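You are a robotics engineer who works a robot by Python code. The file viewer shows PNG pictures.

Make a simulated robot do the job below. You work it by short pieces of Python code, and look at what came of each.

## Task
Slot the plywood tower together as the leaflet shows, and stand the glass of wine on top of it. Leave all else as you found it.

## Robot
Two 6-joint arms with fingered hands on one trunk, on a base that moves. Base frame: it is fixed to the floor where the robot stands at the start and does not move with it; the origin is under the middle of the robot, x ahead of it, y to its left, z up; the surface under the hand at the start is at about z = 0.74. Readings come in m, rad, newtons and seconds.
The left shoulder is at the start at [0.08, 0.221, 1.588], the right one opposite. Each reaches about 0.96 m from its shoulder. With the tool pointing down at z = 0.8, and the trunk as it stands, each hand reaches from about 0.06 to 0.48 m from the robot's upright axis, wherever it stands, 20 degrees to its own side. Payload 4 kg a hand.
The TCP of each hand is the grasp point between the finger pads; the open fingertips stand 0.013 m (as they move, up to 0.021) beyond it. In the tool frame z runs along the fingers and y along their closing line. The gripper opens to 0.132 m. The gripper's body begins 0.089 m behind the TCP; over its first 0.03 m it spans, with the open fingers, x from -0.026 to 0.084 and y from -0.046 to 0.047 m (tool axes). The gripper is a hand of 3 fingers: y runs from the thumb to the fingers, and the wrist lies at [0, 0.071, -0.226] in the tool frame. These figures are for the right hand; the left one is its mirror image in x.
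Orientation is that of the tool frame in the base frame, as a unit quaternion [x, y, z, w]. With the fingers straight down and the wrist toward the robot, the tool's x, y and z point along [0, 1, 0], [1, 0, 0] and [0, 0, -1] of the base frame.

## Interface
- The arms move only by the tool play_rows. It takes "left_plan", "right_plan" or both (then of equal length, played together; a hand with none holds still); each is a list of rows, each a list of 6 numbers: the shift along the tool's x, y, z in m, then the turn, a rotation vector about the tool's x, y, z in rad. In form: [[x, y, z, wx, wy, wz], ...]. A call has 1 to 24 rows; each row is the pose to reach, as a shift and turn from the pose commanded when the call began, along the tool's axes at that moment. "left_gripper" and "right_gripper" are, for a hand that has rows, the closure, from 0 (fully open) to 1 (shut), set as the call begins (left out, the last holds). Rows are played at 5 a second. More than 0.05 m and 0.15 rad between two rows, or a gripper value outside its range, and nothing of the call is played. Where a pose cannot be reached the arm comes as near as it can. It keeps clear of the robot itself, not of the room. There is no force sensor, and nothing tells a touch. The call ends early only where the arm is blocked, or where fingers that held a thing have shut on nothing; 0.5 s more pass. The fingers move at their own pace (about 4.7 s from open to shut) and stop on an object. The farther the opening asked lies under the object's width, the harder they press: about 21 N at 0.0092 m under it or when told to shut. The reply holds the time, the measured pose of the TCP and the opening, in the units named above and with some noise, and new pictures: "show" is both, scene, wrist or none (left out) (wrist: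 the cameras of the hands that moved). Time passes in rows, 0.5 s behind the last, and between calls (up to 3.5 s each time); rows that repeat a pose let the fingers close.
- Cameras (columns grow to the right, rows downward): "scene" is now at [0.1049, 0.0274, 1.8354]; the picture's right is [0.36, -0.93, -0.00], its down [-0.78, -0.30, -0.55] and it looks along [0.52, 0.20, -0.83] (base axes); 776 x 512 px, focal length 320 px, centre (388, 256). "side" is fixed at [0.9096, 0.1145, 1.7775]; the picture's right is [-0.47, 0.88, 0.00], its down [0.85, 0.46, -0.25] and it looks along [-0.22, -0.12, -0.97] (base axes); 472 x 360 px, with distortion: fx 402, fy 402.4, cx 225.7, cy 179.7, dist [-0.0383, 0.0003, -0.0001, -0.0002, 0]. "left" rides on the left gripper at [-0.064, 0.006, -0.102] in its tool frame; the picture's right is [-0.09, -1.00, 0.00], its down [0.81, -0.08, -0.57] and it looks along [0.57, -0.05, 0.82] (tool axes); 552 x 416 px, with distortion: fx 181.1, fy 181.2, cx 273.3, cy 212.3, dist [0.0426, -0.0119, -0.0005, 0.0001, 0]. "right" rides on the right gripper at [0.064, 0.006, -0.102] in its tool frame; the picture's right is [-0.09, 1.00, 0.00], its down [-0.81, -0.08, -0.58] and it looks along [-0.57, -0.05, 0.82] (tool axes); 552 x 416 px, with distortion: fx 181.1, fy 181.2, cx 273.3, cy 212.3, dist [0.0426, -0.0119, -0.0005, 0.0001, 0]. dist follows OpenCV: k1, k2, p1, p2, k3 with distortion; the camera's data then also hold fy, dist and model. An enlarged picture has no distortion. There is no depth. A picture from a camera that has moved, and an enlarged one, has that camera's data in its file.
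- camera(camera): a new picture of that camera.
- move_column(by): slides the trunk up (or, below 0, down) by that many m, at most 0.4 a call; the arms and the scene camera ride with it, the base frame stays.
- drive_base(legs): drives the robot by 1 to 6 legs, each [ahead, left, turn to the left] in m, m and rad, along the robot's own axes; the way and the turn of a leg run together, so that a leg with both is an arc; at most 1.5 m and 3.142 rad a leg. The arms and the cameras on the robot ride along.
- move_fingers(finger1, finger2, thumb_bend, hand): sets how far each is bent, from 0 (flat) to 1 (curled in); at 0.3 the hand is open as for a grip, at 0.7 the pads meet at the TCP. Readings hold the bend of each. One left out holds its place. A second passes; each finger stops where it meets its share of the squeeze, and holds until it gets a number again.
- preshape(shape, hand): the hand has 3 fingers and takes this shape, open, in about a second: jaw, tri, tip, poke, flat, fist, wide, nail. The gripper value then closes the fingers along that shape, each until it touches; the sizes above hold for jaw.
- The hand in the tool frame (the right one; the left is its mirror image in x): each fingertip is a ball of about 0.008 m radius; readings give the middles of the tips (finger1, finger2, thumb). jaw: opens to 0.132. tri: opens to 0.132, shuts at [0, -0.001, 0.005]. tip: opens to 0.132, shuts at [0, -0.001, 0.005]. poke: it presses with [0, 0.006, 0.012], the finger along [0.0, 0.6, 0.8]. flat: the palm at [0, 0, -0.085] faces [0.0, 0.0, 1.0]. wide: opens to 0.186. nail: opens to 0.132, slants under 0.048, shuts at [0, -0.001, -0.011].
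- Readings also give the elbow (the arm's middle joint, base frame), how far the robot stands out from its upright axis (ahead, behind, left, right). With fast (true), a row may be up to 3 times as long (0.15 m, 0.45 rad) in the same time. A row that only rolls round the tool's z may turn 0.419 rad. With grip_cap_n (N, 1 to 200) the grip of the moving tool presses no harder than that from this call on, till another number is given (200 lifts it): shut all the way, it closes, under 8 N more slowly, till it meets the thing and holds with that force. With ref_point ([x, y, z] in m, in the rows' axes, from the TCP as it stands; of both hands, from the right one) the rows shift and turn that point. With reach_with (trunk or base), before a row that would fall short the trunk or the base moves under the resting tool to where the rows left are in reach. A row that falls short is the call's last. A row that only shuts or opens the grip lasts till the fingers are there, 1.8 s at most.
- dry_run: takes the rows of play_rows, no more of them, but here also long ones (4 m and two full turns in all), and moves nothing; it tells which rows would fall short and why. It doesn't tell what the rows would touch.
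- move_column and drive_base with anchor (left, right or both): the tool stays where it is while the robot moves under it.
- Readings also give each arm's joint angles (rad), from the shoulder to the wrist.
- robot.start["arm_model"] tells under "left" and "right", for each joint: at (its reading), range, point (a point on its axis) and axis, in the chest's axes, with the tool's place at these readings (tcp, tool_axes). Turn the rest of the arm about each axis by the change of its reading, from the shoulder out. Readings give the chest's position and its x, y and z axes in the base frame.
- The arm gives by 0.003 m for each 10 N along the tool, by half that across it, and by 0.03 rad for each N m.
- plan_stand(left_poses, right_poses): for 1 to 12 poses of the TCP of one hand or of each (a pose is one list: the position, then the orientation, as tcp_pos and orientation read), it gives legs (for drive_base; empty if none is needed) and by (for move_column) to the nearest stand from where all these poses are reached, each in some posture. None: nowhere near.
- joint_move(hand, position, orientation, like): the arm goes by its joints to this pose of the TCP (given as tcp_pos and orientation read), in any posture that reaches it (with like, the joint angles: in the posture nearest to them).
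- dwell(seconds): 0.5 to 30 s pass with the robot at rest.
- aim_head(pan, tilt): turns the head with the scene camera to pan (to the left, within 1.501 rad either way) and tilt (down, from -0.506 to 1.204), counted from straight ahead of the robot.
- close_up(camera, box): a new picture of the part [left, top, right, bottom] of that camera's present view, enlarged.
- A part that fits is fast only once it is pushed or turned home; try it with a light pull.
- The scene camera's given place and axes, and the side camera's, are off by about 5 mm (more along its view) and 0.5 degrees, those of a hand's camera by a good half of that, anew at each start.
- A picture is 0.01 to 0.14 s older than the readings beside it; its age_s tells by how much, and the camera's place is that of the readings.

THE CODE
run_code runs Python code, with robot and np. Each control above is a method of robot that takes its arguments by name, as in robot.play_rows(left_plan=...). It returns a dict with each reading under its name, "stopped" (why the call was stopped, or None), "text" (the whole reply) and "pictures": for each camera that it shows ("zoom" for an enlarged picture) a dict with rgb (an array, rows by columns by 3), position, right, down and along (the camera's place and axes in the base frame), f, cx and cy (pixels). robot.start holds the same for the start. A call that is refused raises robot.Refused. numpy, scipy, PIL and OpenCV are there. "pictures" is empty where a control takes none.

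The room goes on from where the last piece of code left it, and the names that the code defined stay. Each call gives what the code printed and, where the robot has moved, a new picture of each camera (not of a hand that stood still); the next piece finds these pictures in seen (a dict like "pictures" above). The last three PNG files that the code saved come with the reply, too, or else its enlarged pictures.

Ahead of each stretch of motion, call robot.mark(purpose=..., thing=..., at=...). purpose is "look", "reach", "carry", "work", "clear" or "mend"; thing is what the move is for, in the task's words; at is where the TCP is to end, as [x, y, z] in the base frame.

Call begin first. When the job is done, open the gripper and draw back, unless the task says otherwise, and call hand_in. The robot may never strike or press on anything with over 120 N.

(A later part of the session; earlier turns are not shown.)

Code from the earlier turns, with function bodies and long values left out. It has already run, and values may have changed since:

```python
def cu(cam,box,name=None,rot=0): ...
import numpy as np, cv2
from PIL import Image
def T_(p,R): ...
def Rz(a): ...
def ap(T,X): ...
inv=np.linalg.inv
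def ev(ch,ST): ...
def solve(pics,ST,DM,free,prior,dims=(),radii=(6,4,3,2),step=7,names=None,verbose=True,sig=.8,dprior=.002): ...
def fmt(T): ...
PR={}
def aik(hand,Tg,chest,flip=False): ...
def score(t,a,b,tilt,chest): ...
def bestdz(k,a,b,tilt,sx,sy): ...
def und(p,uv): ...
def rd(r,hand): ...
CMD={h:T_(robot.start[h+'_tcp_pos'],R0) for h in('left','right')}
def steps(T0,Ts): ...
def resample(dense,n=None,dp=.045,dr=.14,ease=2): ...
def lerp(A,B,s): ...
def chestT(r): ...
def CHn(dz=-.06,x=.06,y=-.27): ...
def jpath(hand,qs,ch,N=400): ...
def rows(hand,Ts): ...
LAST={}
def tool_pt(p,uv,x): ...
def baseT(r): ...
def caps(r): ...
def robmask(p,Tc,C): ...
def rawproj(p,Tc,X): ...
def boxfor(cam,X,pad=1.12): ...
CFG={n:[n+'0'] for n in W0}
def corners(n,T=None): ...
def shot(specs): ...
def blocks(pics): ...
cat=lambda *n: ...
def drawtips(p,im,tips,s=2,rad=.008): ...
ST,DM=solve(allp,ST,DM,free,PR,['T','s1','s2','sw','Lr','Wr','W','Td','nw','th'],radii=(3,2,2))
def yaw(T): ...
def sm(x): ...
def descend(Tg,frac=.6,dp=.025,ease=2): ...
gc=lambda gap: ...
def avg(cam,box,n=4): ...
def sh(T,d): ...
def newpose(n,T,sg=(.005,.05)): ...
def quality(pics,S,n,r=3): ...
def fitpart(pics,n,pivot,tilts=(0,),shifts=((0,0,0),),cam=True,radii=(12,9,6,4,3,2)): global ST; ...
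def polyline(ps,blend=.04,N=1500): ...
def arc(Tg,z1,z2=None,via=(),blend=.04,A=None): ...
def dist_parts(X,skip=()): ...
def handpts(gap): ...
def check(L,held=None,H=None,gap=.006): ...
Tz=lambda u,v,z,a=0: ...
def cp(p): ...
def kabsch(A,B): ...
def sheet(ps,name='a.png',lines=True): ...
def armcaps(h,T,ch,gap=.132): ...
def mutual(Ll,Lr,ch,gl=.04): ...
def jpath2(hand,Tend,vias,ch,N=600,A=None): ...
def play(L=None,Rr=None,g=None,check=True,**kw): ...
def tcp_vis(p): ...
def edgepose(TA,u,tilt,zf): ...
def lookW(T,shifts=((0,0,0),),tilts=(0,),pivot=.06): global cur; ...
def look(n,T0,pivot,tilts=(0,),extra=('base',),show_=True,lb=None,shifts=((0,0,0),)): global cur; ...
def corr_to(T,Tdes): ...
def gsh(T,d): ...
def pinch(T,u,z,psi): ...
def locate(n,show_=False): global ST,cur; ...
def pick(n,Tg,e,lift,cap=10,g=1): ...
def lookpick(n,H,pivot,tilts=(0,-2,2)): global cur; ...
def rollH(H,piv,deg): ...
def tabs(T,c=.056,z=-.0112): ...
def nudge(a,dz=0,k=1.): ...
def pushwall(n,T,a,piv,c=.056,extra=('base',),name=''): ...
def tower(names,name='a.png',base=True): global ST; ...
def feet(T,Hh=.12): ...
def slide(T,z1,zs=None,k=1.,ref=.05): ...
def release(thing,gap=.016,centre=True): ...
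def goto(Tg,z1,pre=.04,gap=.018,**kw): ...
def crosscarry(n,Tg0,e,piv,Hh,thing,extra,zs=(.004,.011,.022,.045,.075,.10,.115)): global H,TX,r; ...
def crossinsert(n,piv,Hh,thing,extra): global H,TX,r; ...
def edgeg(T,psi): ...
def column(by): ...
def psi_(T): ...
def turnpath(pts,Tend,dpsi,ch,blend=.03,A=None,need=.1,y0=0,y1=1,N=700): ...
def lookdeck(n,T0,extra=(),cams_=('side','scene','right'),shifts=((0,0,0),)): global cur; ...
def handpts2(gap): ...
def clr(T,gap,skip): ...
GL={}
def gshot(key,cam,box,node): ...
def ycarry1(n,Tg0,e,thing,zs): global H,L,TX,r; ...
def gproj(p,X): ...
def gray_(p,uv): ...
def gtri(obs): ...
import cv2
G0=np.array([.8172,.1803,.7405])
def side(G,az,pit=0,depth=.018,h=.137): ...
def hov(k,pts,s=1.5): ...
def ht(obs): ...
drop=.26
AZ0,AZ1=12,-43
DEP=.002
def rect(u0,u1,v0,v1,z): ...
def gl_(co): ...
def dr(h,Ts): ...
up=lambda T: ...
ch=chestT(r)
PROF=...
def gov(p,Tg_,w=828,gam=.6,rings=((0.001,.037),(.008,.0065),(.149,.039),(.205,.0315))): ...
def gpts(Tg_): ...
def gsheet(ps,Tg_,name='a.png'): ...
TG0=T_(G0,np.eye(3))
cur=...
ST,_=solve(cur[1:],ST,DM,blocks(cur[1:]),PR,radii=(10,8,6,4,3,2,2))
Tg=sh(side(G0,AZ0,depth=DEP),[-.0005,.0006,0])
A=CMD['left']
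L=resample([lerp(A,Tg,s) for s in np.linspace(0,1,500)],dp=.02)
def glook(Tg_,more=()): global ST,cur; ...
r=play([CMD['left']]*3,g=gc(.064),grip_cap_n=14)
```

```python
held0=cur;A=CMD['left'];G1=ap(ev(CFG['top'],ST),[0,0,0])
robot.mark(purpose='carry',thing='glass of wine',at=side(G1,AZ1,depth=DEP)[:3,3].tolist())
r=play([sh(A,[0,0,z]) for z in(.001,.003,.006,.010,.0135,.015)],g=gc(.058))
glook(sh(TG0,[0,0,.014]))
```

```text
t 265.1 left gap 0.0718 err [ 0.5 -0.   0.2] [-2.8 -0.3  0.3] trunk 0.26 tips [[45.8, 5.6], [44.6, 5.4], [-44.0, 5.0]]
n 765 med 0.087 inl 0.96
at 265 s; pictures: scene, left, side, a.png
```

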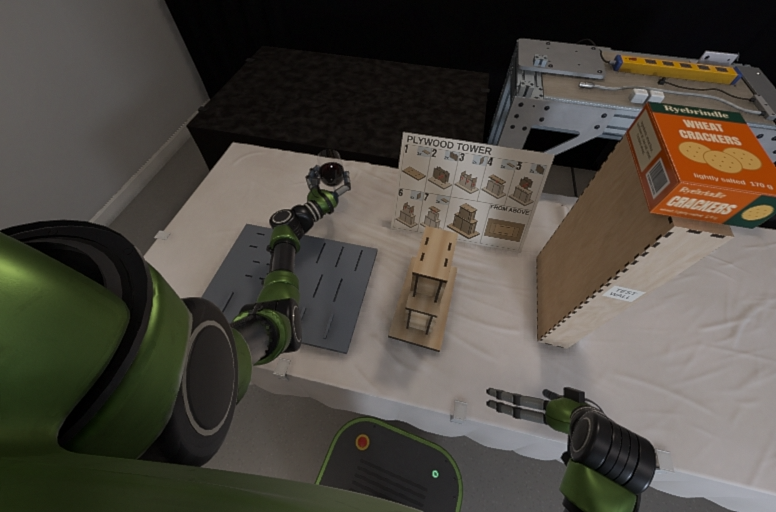

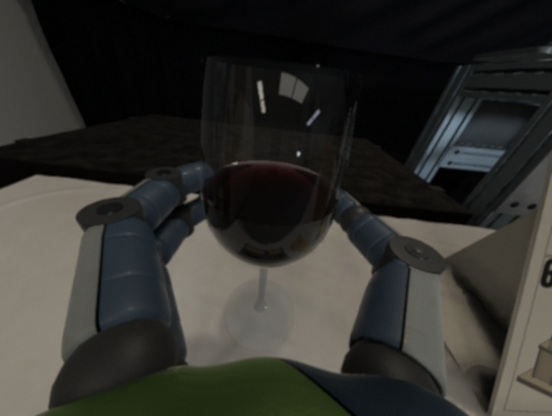

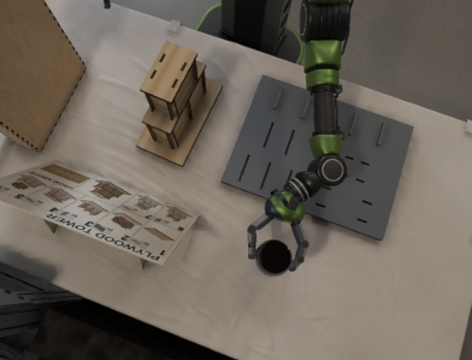

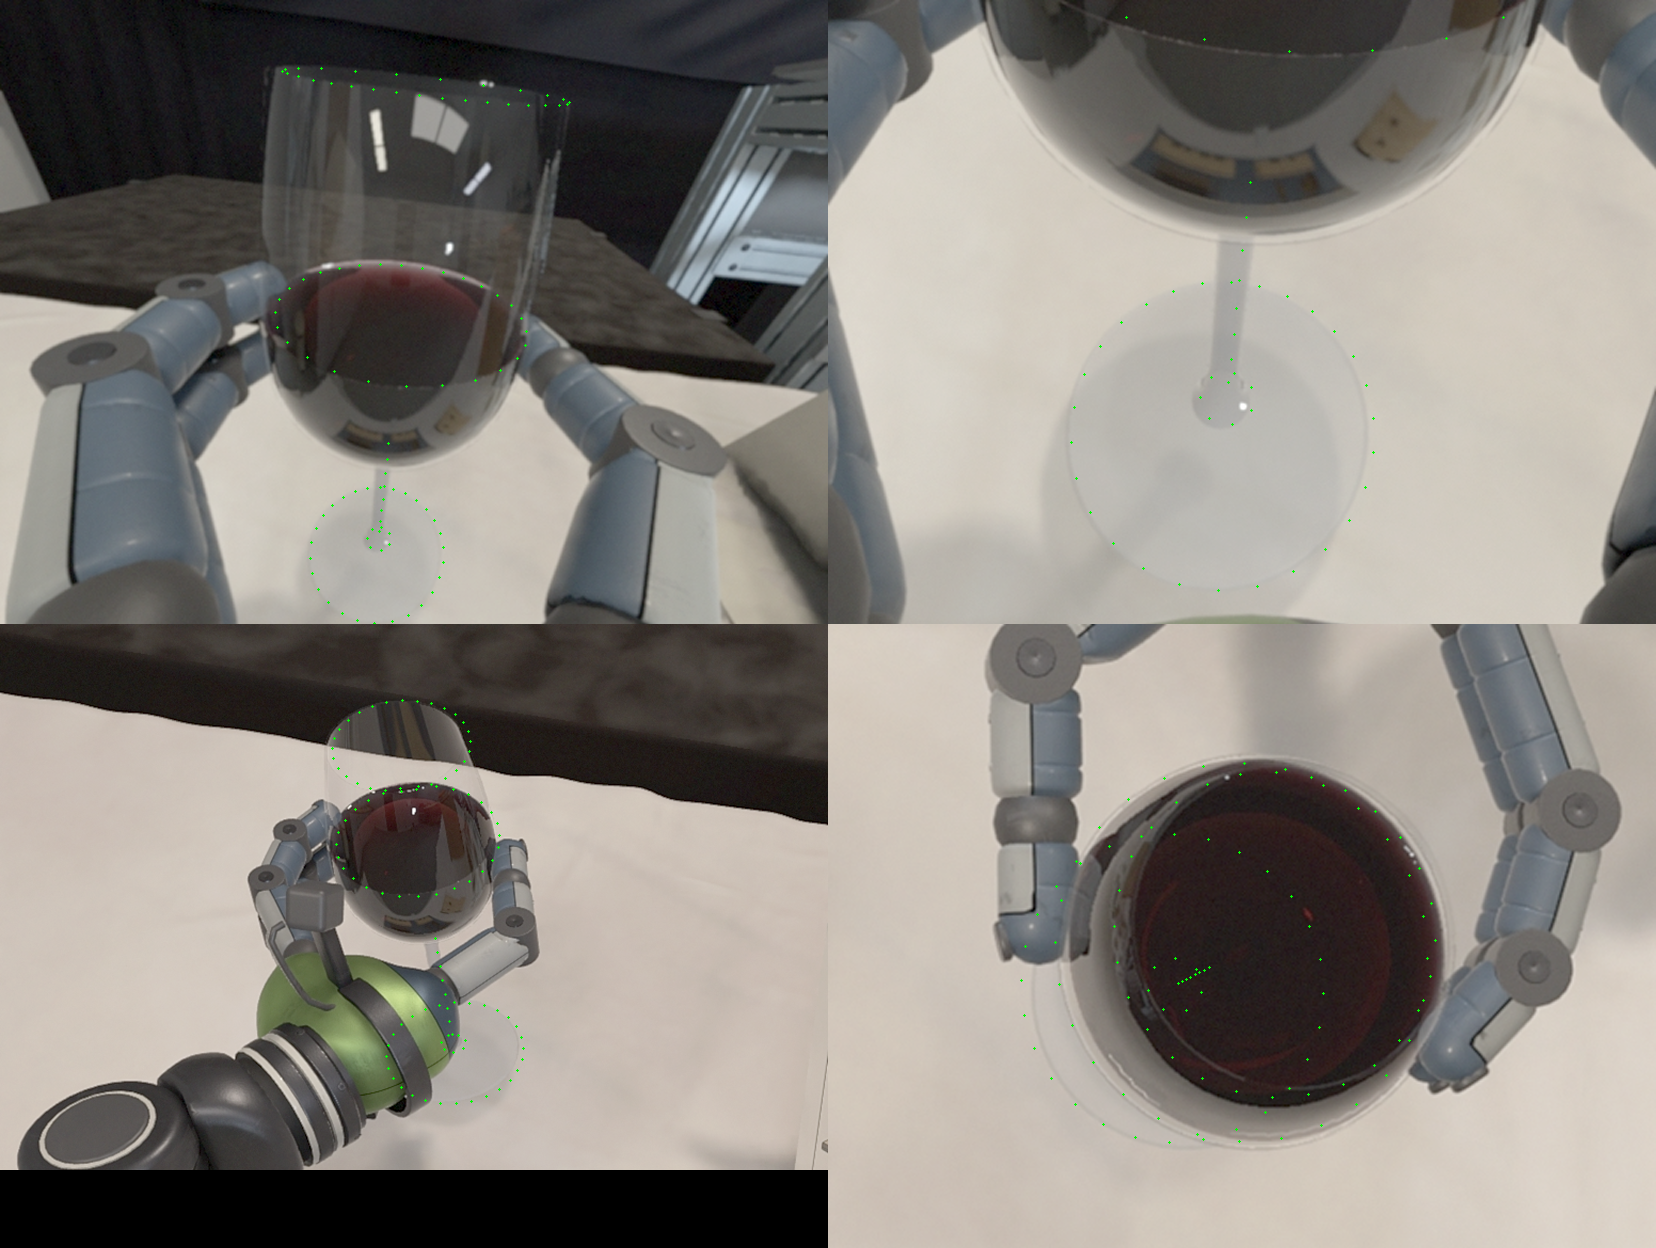

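```python
held1=cur;A=CMD['left'];F0=G0+[0,0,.015];HG=inv(A)@T_(F0+[0,.001,-.001],np.eye(3));F0=(A@HG)[:3,3];F1=G1+[0,0,.02]
Cp=np.array([F0,F0+[-.02,-.015,.17],[.70,0,1.07],F1+[.012,.02,.045],F1]);from scipy.special import comb
s_=np.linspace(0,1,2000);Bz=sum(comb(4,i)*((1-s_)**(4-i)*s_**i)[:,None]*Cp[i] for i in range(5));al=np.r_[0,np.cumsum(np.linalg.norm(np.diff(Bz,axis=0),axis=1))]
hz=np.r_[0,np.cumsum(np.linalg.norm(np.diff(Bz[:,:2],axis=0),axis=1))];print(al[-1])
L=[]
for i in range(1,25):
    j=int(np.abs(al-al[-1]*(1-np.cos(np.pi*i/24.0))/2).argmin());w=.5*hz[j]/hz[-1]+.5*al[j]/al[-1]
    L.append(T_(Bz[j],Rz(np.radians(AZ1-AZ0)*w))@inv(HG))
th=np.linspace(0,2*np.pi,24);GP3=np.vstack([np.c_[rr*np.cos(th),rr*np.sin(th),0*th+z] for z,rr in PROF])
LF=np.array([(1-a)*((1-b)*np.array([.79,-.025,.74])+b*np.array([.94,0,1.0]))+a*((1-b)*np.array([.84,-.44,.74])+b*np.array([1.0,-.42,1.0])) for a in np.linspace(0,1,30) for b in np.linspace(0,1,20)])
for T in L:
    Xg=ap(T@HG,GP3);d,w=dist_parts(Xg);X,rx=armcaps('left',T,ch,.072);d2,w2=dist_parts(X)
    print(((T@HG)[:3,3]*1000).round(),aik('left',T,ch).round(2),'glass',round(d.min()*1000),w[d.argmin()],'arm',round((d2-rx).min()*1000),'leaf',round(np.linalg.norm(Xg[:,None]-LF[None],axis=2).min()*1000),round((np.linalg.norm(X[:,None]-LF[None],axis=2)-rx[:,None]).min()*1000))
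print(np.round(steps(A,L),3));mutual(L,[CMD['right']]*24,ch,gl=.072);print(dr('left',L))
```

```text
0.5949681567363824
[817. 181. 757.] [ 0.52  0.41  0.    0.96  1.69 -1.02 -0.23] glass 116 rack arm 45 leaf 161 138
[816. 180. 764.] [ 0.52  0.4   0.    1.    1.67 -1.03 -0.2 ] glass 115 rack arm 53 leaf 161 139
[814. 178. 777.] [ 0.53  0.38  0.    1.06  1.64 -1.04 -0.15] glass 114 rack arm 65 leaf 161 140
[811. 175. 793.] [ 0.53  0.37  0.    1.13  1.61 -1.06 -0.08] glass 114 rack arm 82 leaf 158 142
[807. 169. 814.] [ 0.53  0.35  0.    1.22  1.57 -1.08  0.  ] glass 117 rack arm 102 leaf 152 145
[800. 160. 837.] [ 0.54  0.33  0.    1.32  1.53 -1.12  0.09] glass 123 rack arm 125 leaf 145 147
[792. 148. 862.] [ 0.54  0.31  0.    1.42  1.5  -1.16  0.18] glass 133 rack arm 131 leaf 137 152
[781. 132. 888.] [ 0.54  0.29  0.    1.53  1.48 -1.22  0.26] glass 147 rack arm 138 leaf 131 160
[769. 113. 915.] [ 0.53  0.27  0.    1.63  1.46 -1.27  0.35] glass 164 rack arm 145 leaf 129 174
[755.  90. 940.] [ 0.52  0.25  0.    1.73  1.46 -1.32  0.43] glass 183 rack arm 151 leaf 131 192
[739.  64. 963.] [ 0.51  0.24  0.    1.82  1.46 -1.38  0.5 ] glass 203 rack arm 156 leaf 140 215
[721.  37. 983.] [ 0.49  0.22  0.    1.91  1.48 -1.43  0.57] glass 177 top arm 160 leaf 155 232
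[ 703.    7. 1001.] [ 0.47  0.21  0.    1.99  1.5  -1.47  0.63] glass 143 top arm 162 leaf 175 246
[ 685.  -23. 1016.] [ 0.44  0.19  0.    2.06  1.52 -1.5   0.68] glass 111 top arm 164 leaf 197 263
[ 667.  -53. 1027.] [ 0.41  0.17  0.    2.12  1.53 -1.53  0.73] glass 81 top arm 166 leaf 222 282
[ 649.  -82. 1034.] [ 0.37  0.15  0.    2.18  1.55 -1.55  0.76] glass 58 top arm 167 leaf 244 302
[ 632. -109. 1039.] [ 0.33  0.13  0.    2.22  1.57 -1.57  0.78] glass 47 top arm 169 leaf 264 320
[ 617. -134. 1040.] [ 0.29  0.11  0.    2.25  1.58 -1.58  0.8 ] glass 45 top arm 166 leaf 280 335
[ 604. -156. 1038.] [ 0.25  0.09  0.    2.27  1.58 -1.58  0.8 ] glass 44 top arm 158 leaf 293 347
[ 592. -174. 1034.] [ 0.22  0.07  0.    2.29  1.59 -1.59  0.79] glass 40 top arm 150 leaf 303 356
[ 584. -188. 1029.] [ 0.19  0.05  0.    2.29  1.59 -1.59  0.77] glass 34 top arm 142 leaf 309 361
[ 579. -197. 1022.] [ 0.17  0.03  0.    2.29  1.59 -1.59  0.75] glass 28 top arm 135 leaf 311 363
[ 576. -202. 1017.] [ 0.16  0.02  0.    2.28  1.59 -1.59  0.73] glass 22 top arm 129 leaf 311 363
[ 575. -203. 1014.] [ 0.16  0.01  0.    2.28  1.59 -1.59  0.73] glass 20 top arm 127 leaf 310 363
[[0.002 0.008 0.013 0.017 0.021 0.026 0.029 0.033 0.035 0.037 0.038 0.039 0.039 0.038 0.037 0.035 0.032 0.03  0.026 0.022 0.017 0.012 0.008 0.003]
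 [0.002 0.007 0.013 0.019 0.025 0.032 0.039 0.046 0.053 0.058 0.063 0.065 0.068 0.068 0.067 0.064 0.06  0.055 0.048 0.04  0.031 0.021 0.012 0.004]]
arm-arm/testwall mm 301/134 301/134 301/134 301/134 301/134 301/134 301/134 301/134 301/134 301/134 301/134 301/134 301/134 301/134 301/134 301/134 301/134 301/134 301/134 301/134 300/134 292/134 286/134 285/134
every row is in reach
at 265 s; pictures: scene, side
```

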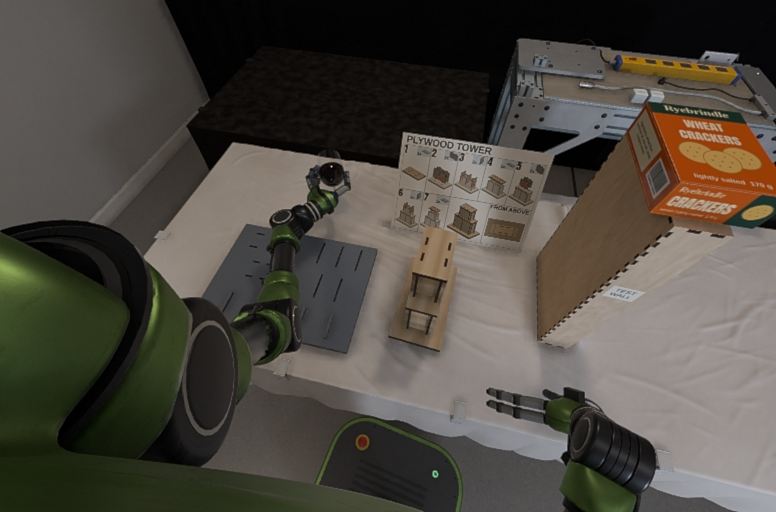

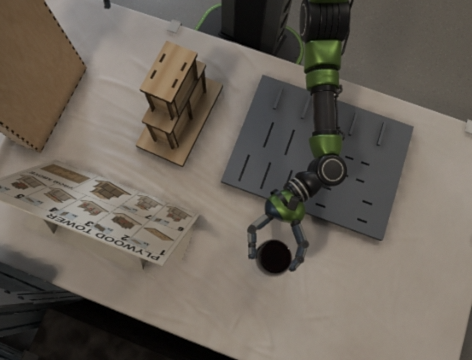

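```python
r=play(L)
def glook2(Tg_):
    global cur,ST
    r=LAST['r'];Xt=np.vstack([gpts(Tg_),cat('top')]);Xf=np.vstack([cat('top'),ap(Tg_,[[0,0,.05]])])
    cur=shot([('left',[60,20,500,352]),('left',[170,215,360,358]),('scene',Xt),('side',Xt),('scene',Xf),('side',Xf),('scene',cat('rack')),('scene',cat('base','top'))])
    ST,_=solve(cur,ST,DM,blocks(cur),PR,radii=(8,6,4,3,2,2));gsheet(cur[:6],Tg_)
TG=rd(r,'left')@HG
glook2(TG)
```

```text
t 270.8 left gap 0.0718 err [ 1.4 -0.4  1.4] [-0.8  1.8 -4. ] trunk 0.26 tips [[45.8, 5.6], [44.6, 5.4], [-44.0, 5.0]]
n 2415 med 0.139 inl 0.92
at 271 s; pictures: scene, left, side, a.png
```

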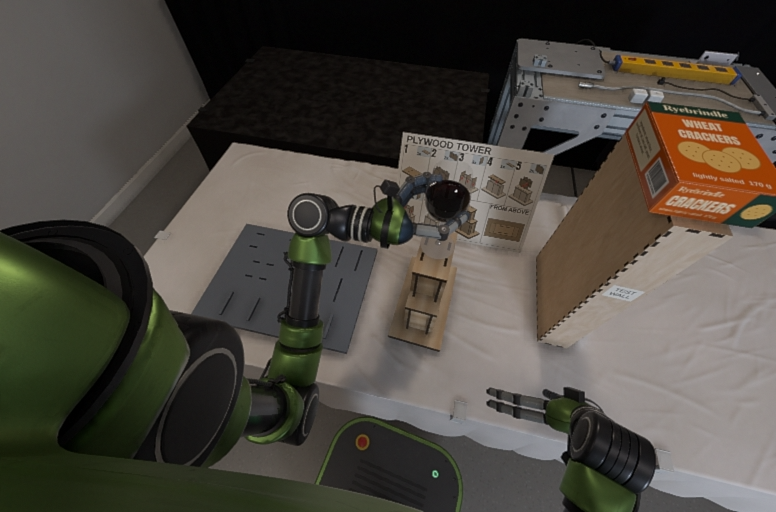

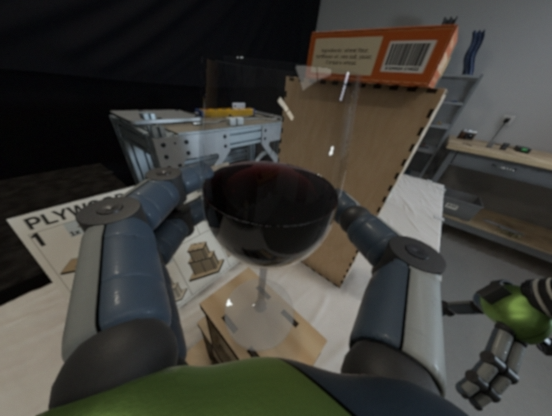

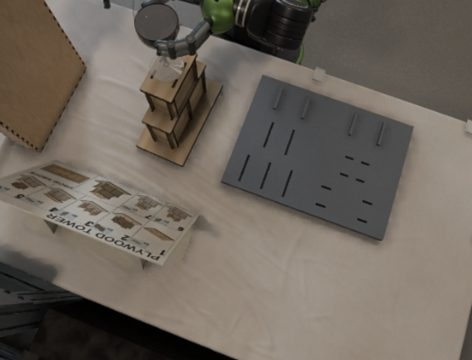

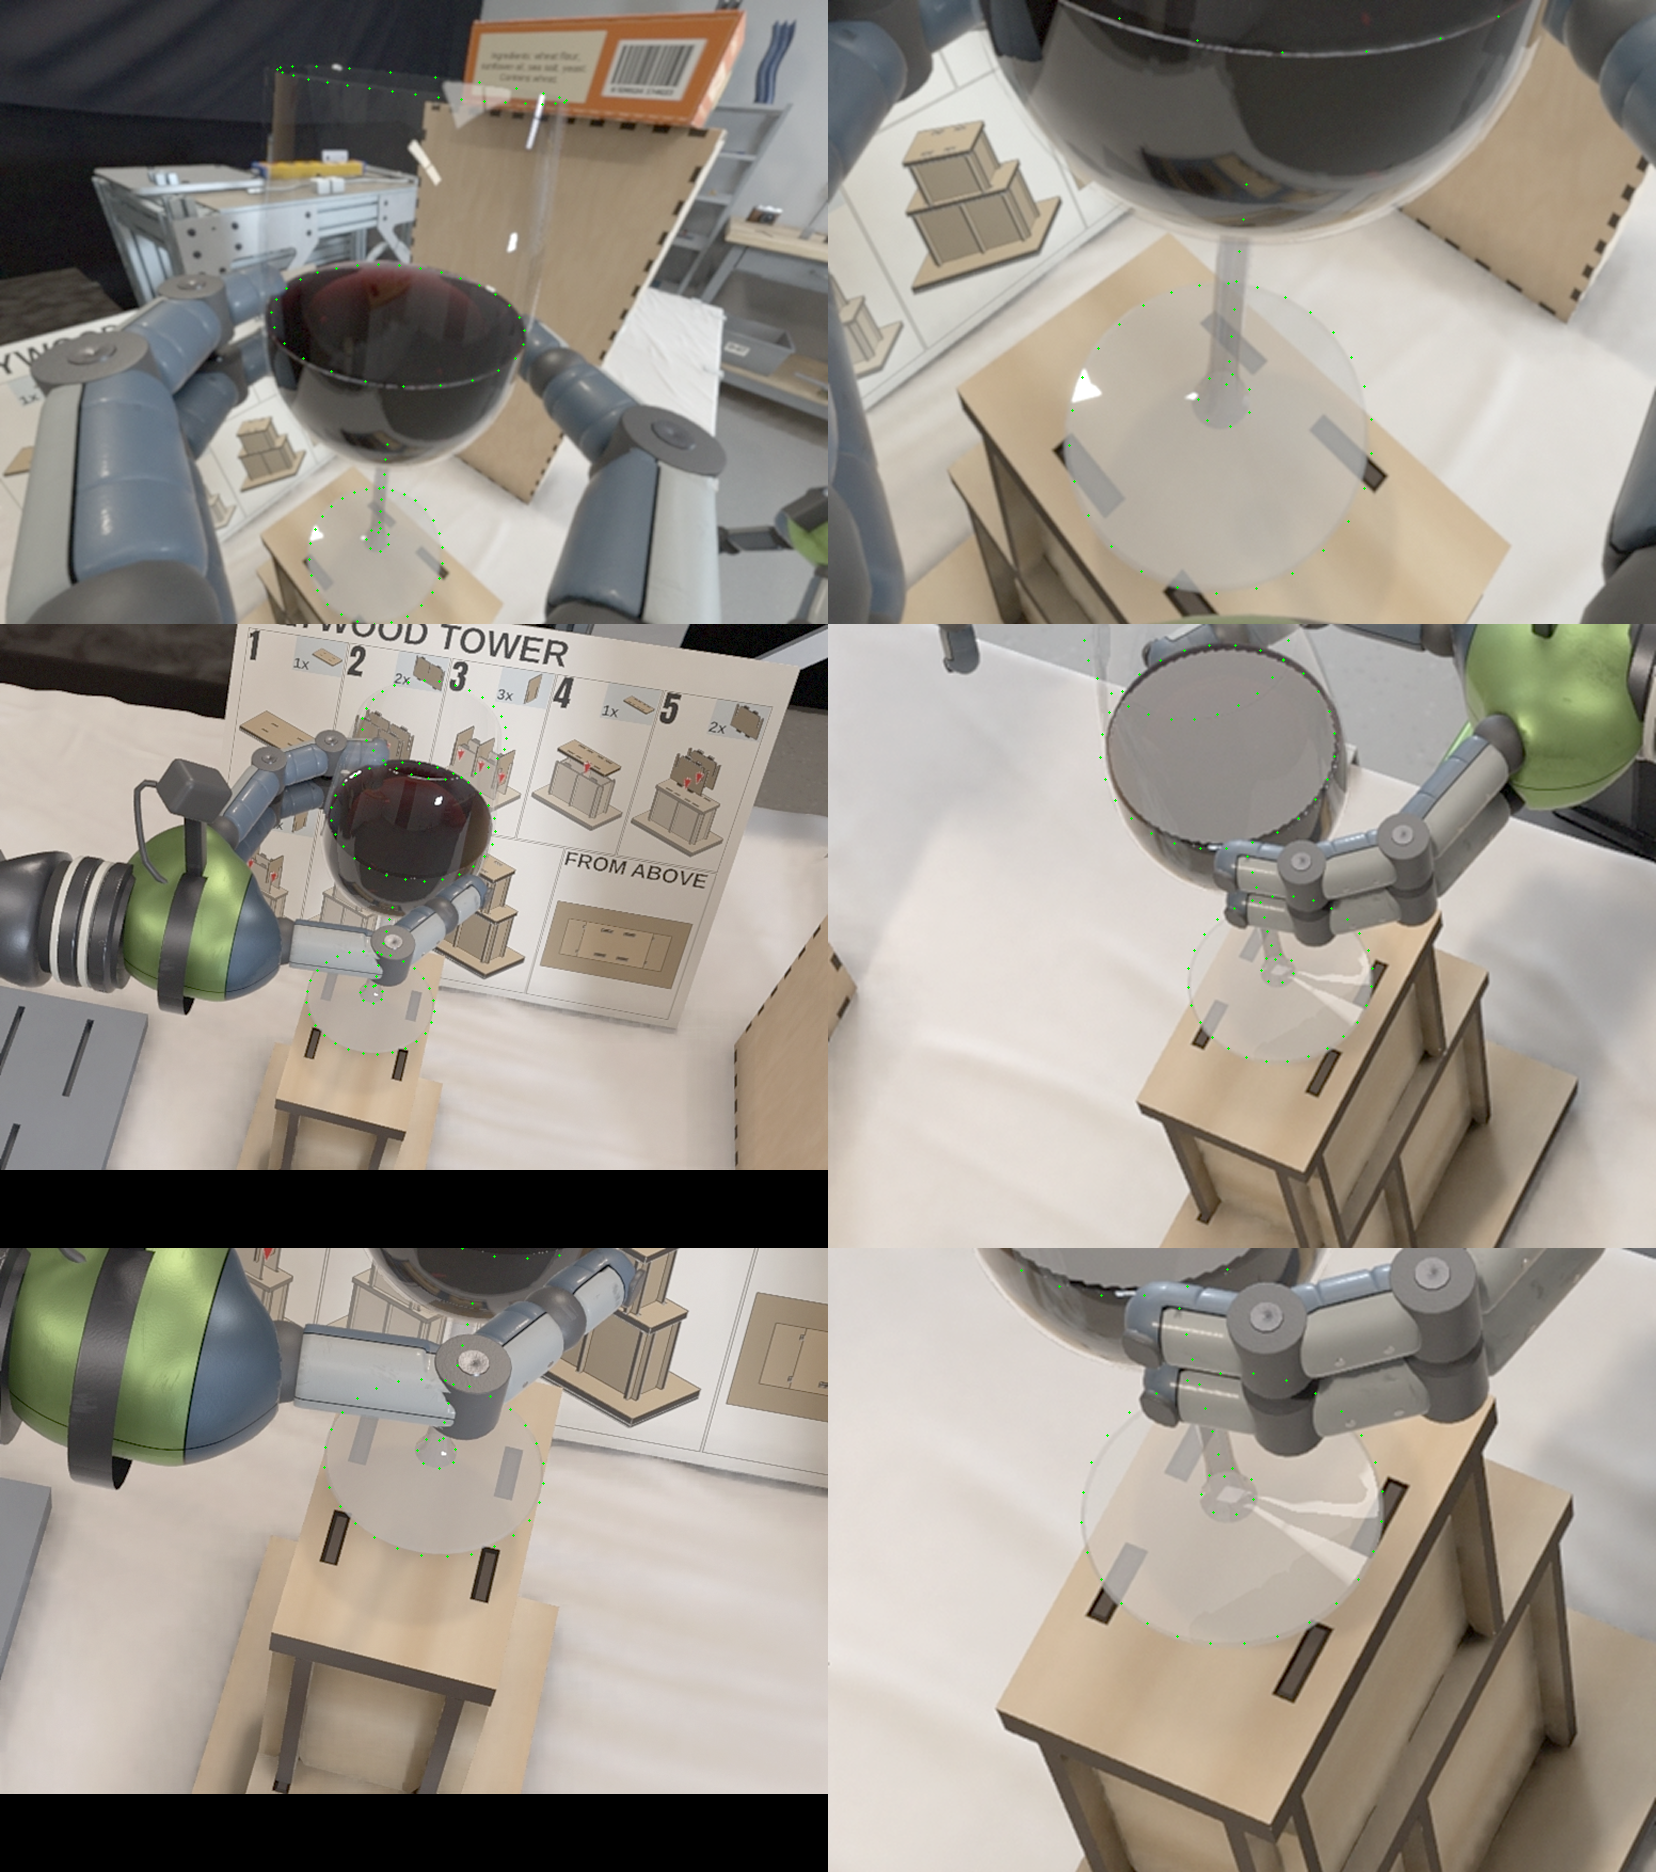

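```python
def ctri(obs):
    for i,uv in obs: cur[i]['T']=ev(cur[i]['chain'],ST);GL['c%d'%i]=cur[i]
    X,res=gtri([('c%d'%i,(np.array(uv)+.5)*cur[i]['rgb'].shape[1]/828) for i,uv in obs]);return X/1000,res
TP=ev(CFG['top'],ST)@Tz(0,0,0,180)
b,res=ctri([(1,(393,402)),(4,(436,204)),(5,(401,249))]);print('boss',(ap(inv(TP),b)*1000).round(1),res)
w,res=ctri([(3,(394,122)),(2,(411,197))]);print('wine',(ap(inv(TP),w)*1000).round(1),res)
print('model',fmt(inv(TP)@TG),(ap(inv(TP)@TG,[0,0,.149])*1000).round(1))
print([ (gproj(cur[i],ap(TG,np.array([[0,0,.149]])))*828/cur[i]['rgb'].shape[1]).round(1) for i in (2,3)])
```

```text
boss [ 1.9 -0.1 28.3] [np.float64(0.3), np.float64(0.3), np.float64(0.1)]
wine [  0.8   0.4 169.6] [np.float64(0.3), np.float64(0.3)]
model [    1.13    -0.56    21.35] mm  [  -0.17    0.02  -59.03] deg [  1.5  -0.4 170.4]
[array([[412.9, 195.6]]), array([[390.1, 121.5]])]
at 271 s; pictures: none, as the robot has not moved
```

```python
A=CMD['left'];d=TP[:3,:3]@np.array([-.0014,0,0]);above=cur
zs=(.002,.006,.011,.015,.018,.0198,.021,.0219,.0227);fs=(.2,.6,1,1,1,1,1,1,1)
r=play([sh(A,d*f+[0,0,-z]) for z,f in zip(zs,fs)])
TG=T_(G1,np.eye(3));glook2(TG)
```

```text
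t 272.9 left gap 0.0717 err [ 1.2 -0.2  2.3] [-1.3  0.5  1.8] trunk 0.26 tips [[45.8, 5.6], [44.6, 5.4], [-44.0, 5.0]]
n 2420 med 0.299 inl 0.74
at 273 s; pictures: scene, left, side, a.png
```

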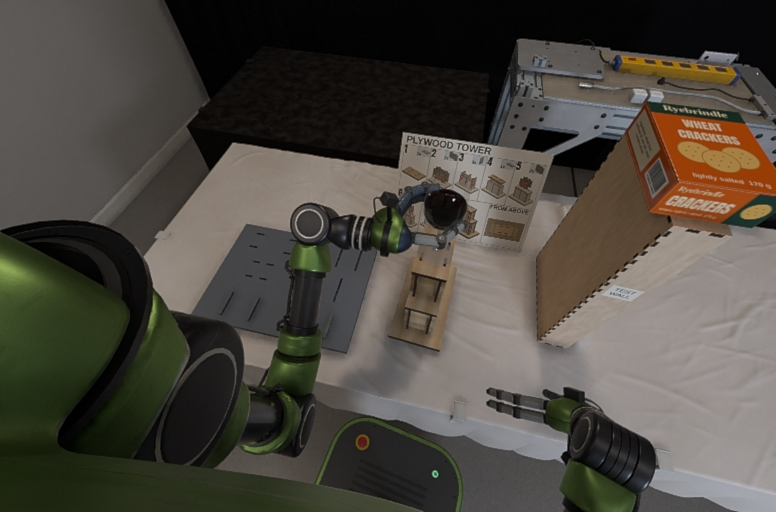

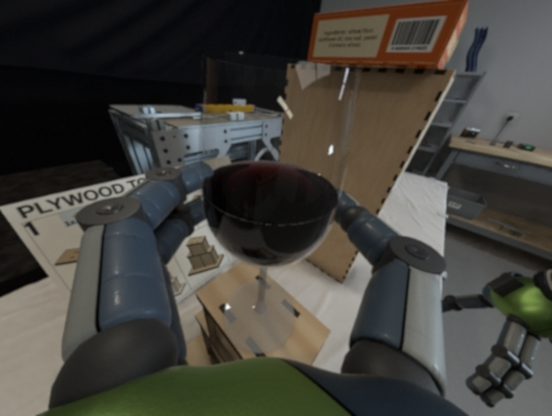

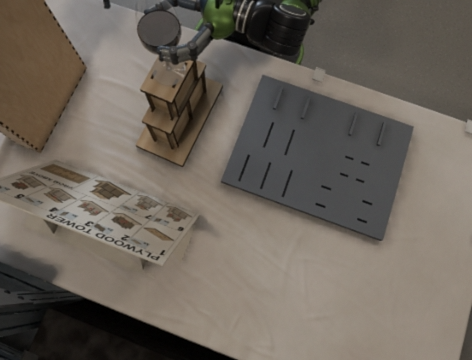

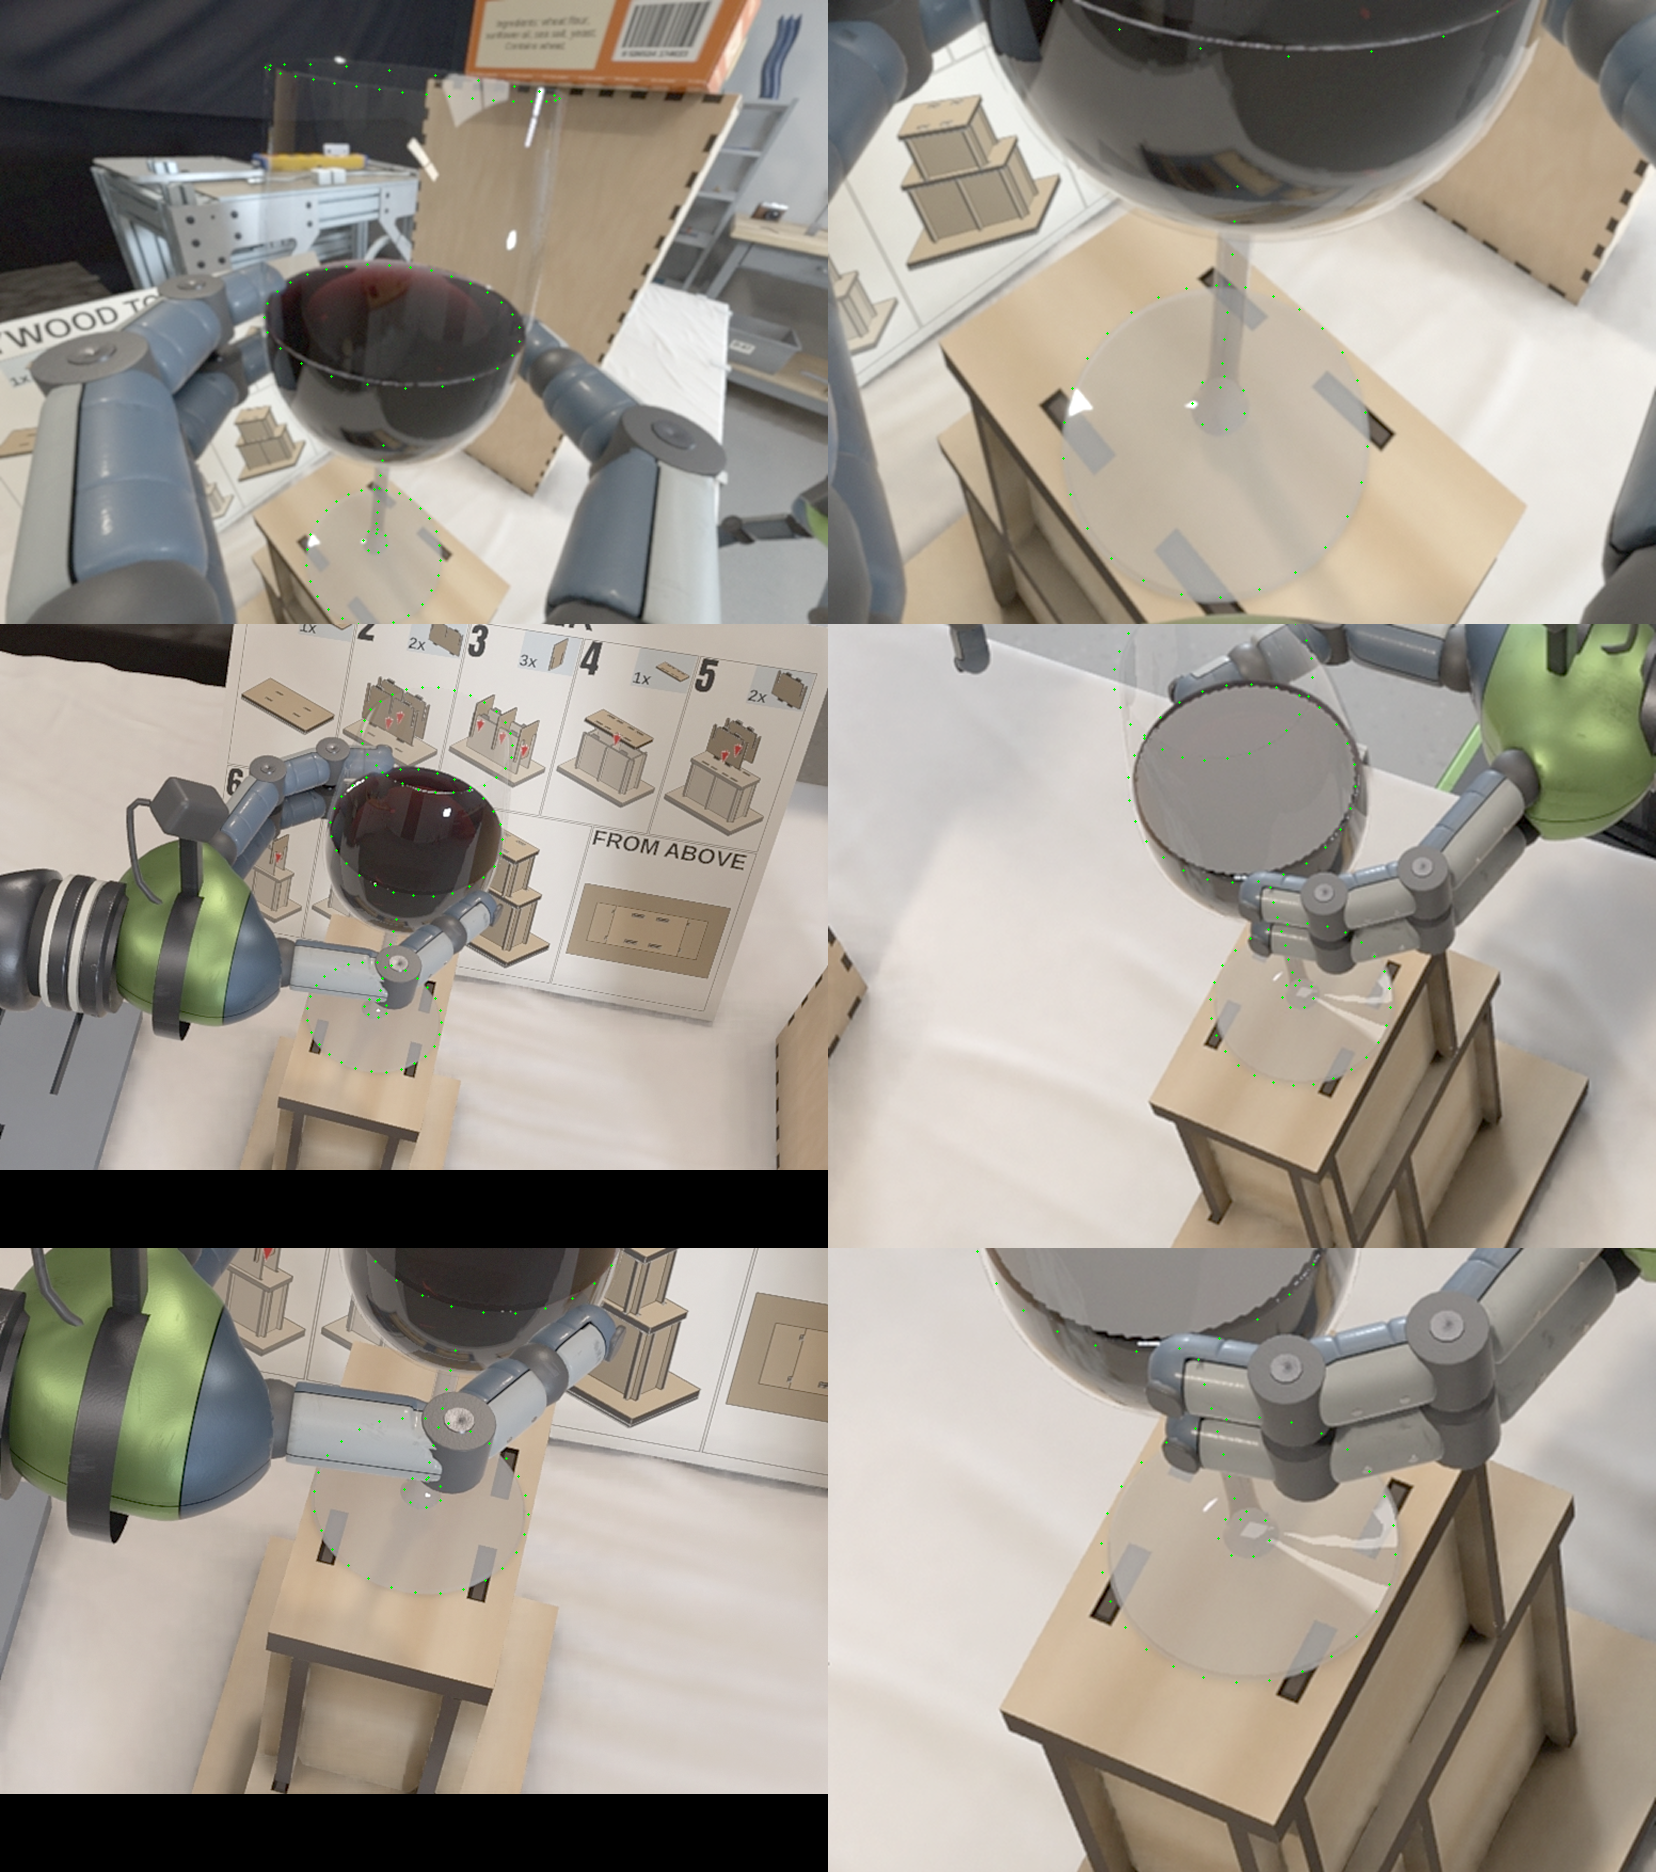

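```python
A=CMD['left'];Te=A@T_([0,0,-.10],np.eye(3))
L=resample([lerp(A,Te,s) for s in np.linspace(0,1,500)],dp=.022);print(dr('left',L),aik('left',Te,ch).round(2))
assert 'every row' in dr('left',L)
robot.mark(purpose='clear',thing='glass of wine',at=Te[:3,3].tolist())
r=play([A]*2,g=0.)
assert r['left_finger_gap']>.11
r=play(L)
ks={n:newpose(n,ev(CFG[n],ST),[.001,.001,.001,.01,.01,.01]) for n in('top','deck','Y1','Y2','C','D','X1','X3')}
ks['base']=newpose('base',ST['base0'],[.002,.002,.0001,.0002,.0002,.01])
Xt=np.vstack([gpts(TG),cat('top')]);Xf=np.vstack([cat('top'),ap(TG,[[0,0,.05]])]);X=cat('base','top')
cur=shot([('left',[100,60,480,347]),('scene',np.vstack([gpts(TG),X])),('scene',Xf),('side',Xf),('scene',cat('rack')),('scene',X),('side',X),('right',X)])
ST,_=solve(cur,ST,DM,blocks(cur)+list(ks.values()),PR,radii=(8,6,4,3,2,2))
for n,k in ks.items(): print(k,fmt(inv(ST['base0'])@ST[k]))
TG=T_(ev(CFG['top'],ST)[:3,3],np.eye(3));gsheet(cur[:4],TG)
```

```text
every row is in reach [ 0.45 -0.16  0.    2.38  1.77 -1.83  0.68]
t 274.5 left gap 0.1311 err [ 1.1  0.8 -0.6] [-1.8 -0.8  5. ] trunk 0.26 tips [[73.9, 4.9], [74.3, 4.6], [-74.5, 4.2]]
t 276.9 left gap 0.1311 err [0.2 0.3 1.3] [-1.8 -0.8  5. ] trunk 0.26 tips [[73.9, 4.9], [74.3, 4.6], [-74.5, 4.2]]
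n 3142 med 0.142 inl 0.91
top_102 [    0.61     0.27   233.67] mm  [  -0.03   -0.02 -179.81] deg
deck_102 [   -0.10     0.05   131.96] mm  [   0.11    0.05 -179.97] deg
Y1_102 [  -52.39    -0.09   131.93] mm  [   0.07    0.01  -89.96] deg
Y2_102 [   52.99     0.05   131.71] mm  [   0.04    0.17  -89.80] deg
C_102 [    0.31   -25.87   131.16] mm  [  -0.01   -0.02    0.21] deg
D_102 [    0.25    26.16   133.79] mm  [   0.16   -0.19    0.16] deg
X1_102 [  -87.94    -0.37     0.19] mm  [  -0.10   -0.11  -90.23] deg
X3_102 [   87.35    -0.25    -0.47] mm  [  -0.37    0.01  -89.93] deg
base_102 [   -0.06     0.03    -0.07] mm  [   0.00   -0.00   -0.01] deg
at 277 s; pictures: scene, left, side, a.png
```

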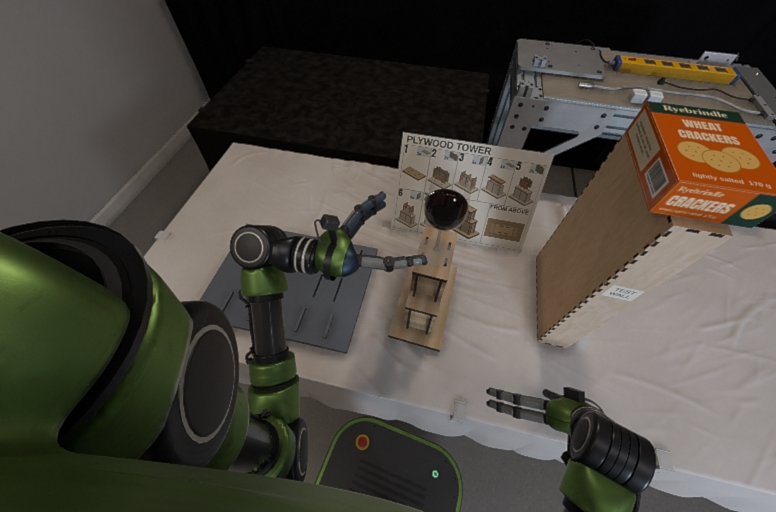

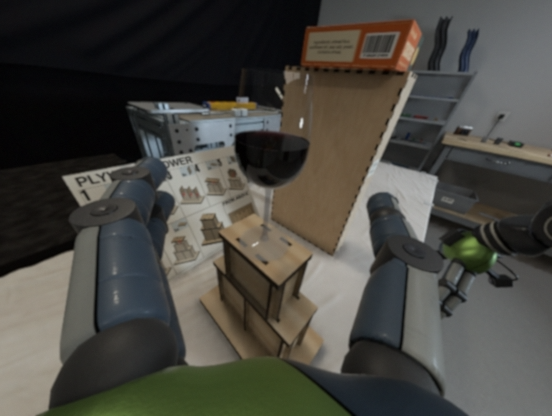

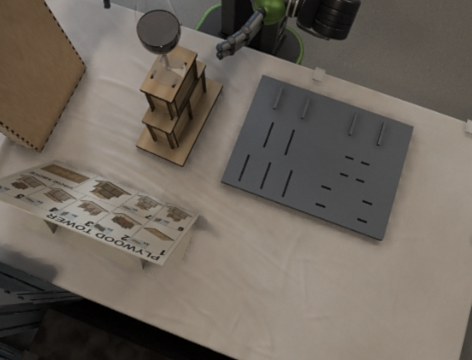

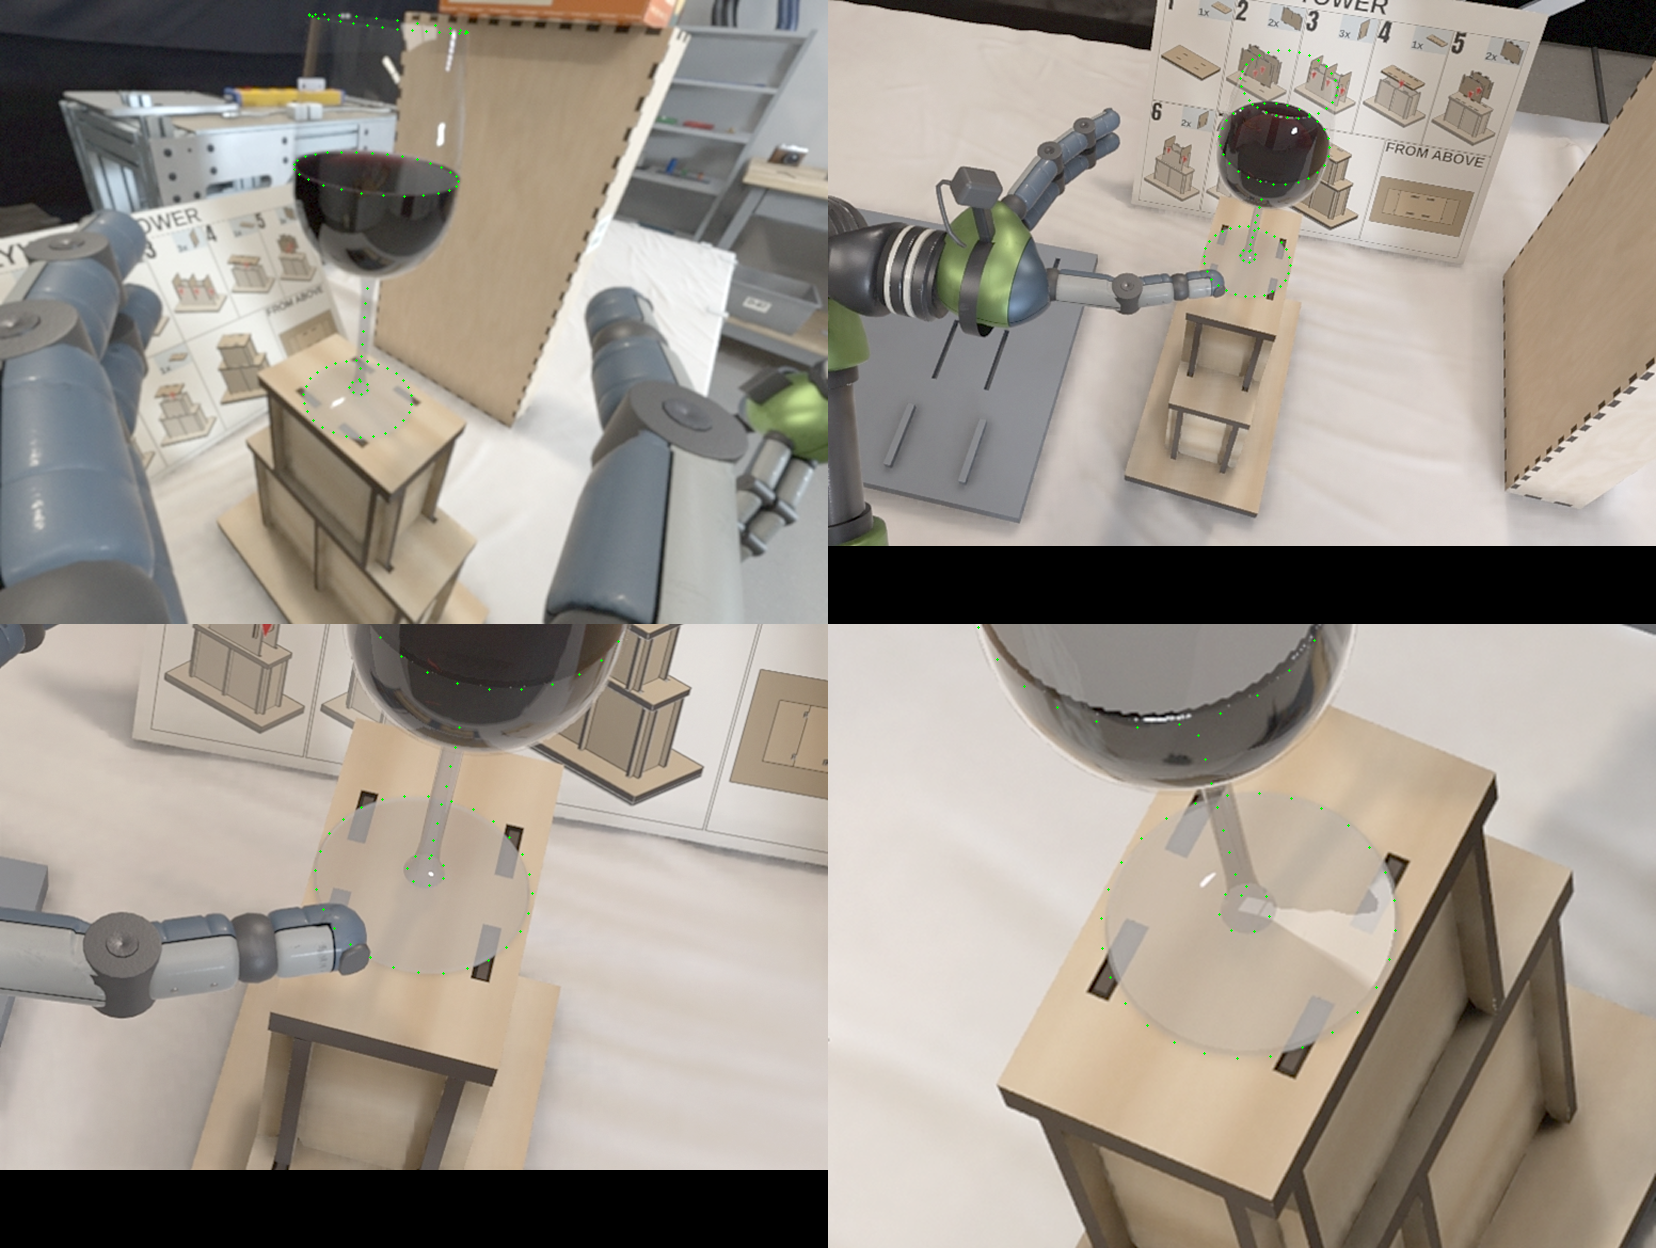

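```python
A=CMD['left'];Te=T_(A[:3,3]+[-.005,.10,0],Rz(np.radians(14))@A[:3,:3])
L=resample([lerp(A,Te,s) for s in np.linspace(0,1,500)],dp=.03)
Xg=ap(TG,GP3);hp,hr=handpts(.132)
cl=[round((np.linalg.norm(ap(T,hp)[:,None]-Xg[None],axis=2).min(1)-hr).min()*1000) for T in [A]+L];print(cl,aik('left',Te,ch).round(2),dr('left',L))
assert min(cl)>50
robot.mark(purpose='clear',thing='glass of wine',at=Te[:3,3].tolist())
r=play(L)
now=robot.camera(camera='side')['pictures']['side']['rgb'];was=robot.start['pictures']['side']['rgb']
ims=[was,now,cu('side',boxfor('side',cat('D','deck')))['rgb'],cu('left',boxfor('left',np.vstack([cat('base','top'),gpts(TG)])))['rgb']]
W=Image.new('RGB',(1656,1260))
for i,m in enumerate(ims):
    im=Image.fromarray(np.clip((m/255.)**.7*330,0,255).astype('uint8'));W.paste(im.resize((828,int(828*im.height/im.width)),Image.LANCZOS),(i%2*828,i//2*630))
W.save('a.png')
p=cu('left',boxfor('left',cat('deck','top','B')));Image.fromarray(np.clip((p['rgb']/255.)**.7*360,0,255).astype('uint8')).resize((1104,834),Image.LANCZOS).save('b.png')
```

```text
[71, 72, 74, 79, 88, 95, 99] [ 0.76 -0.17  0.    2.39  1.81 -1.88  0.69] every row is in reach
t 278.6 left gap 0.1311 err [0.  0.7 0.5] [-0.7  3.1  1.8] trunk 0.26 tips [[73.9, 4.9], [74.3, 4.6], [-74.5, 4.2]]
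at 279 s; pictures: scene, left, side, a.png, b.png
```

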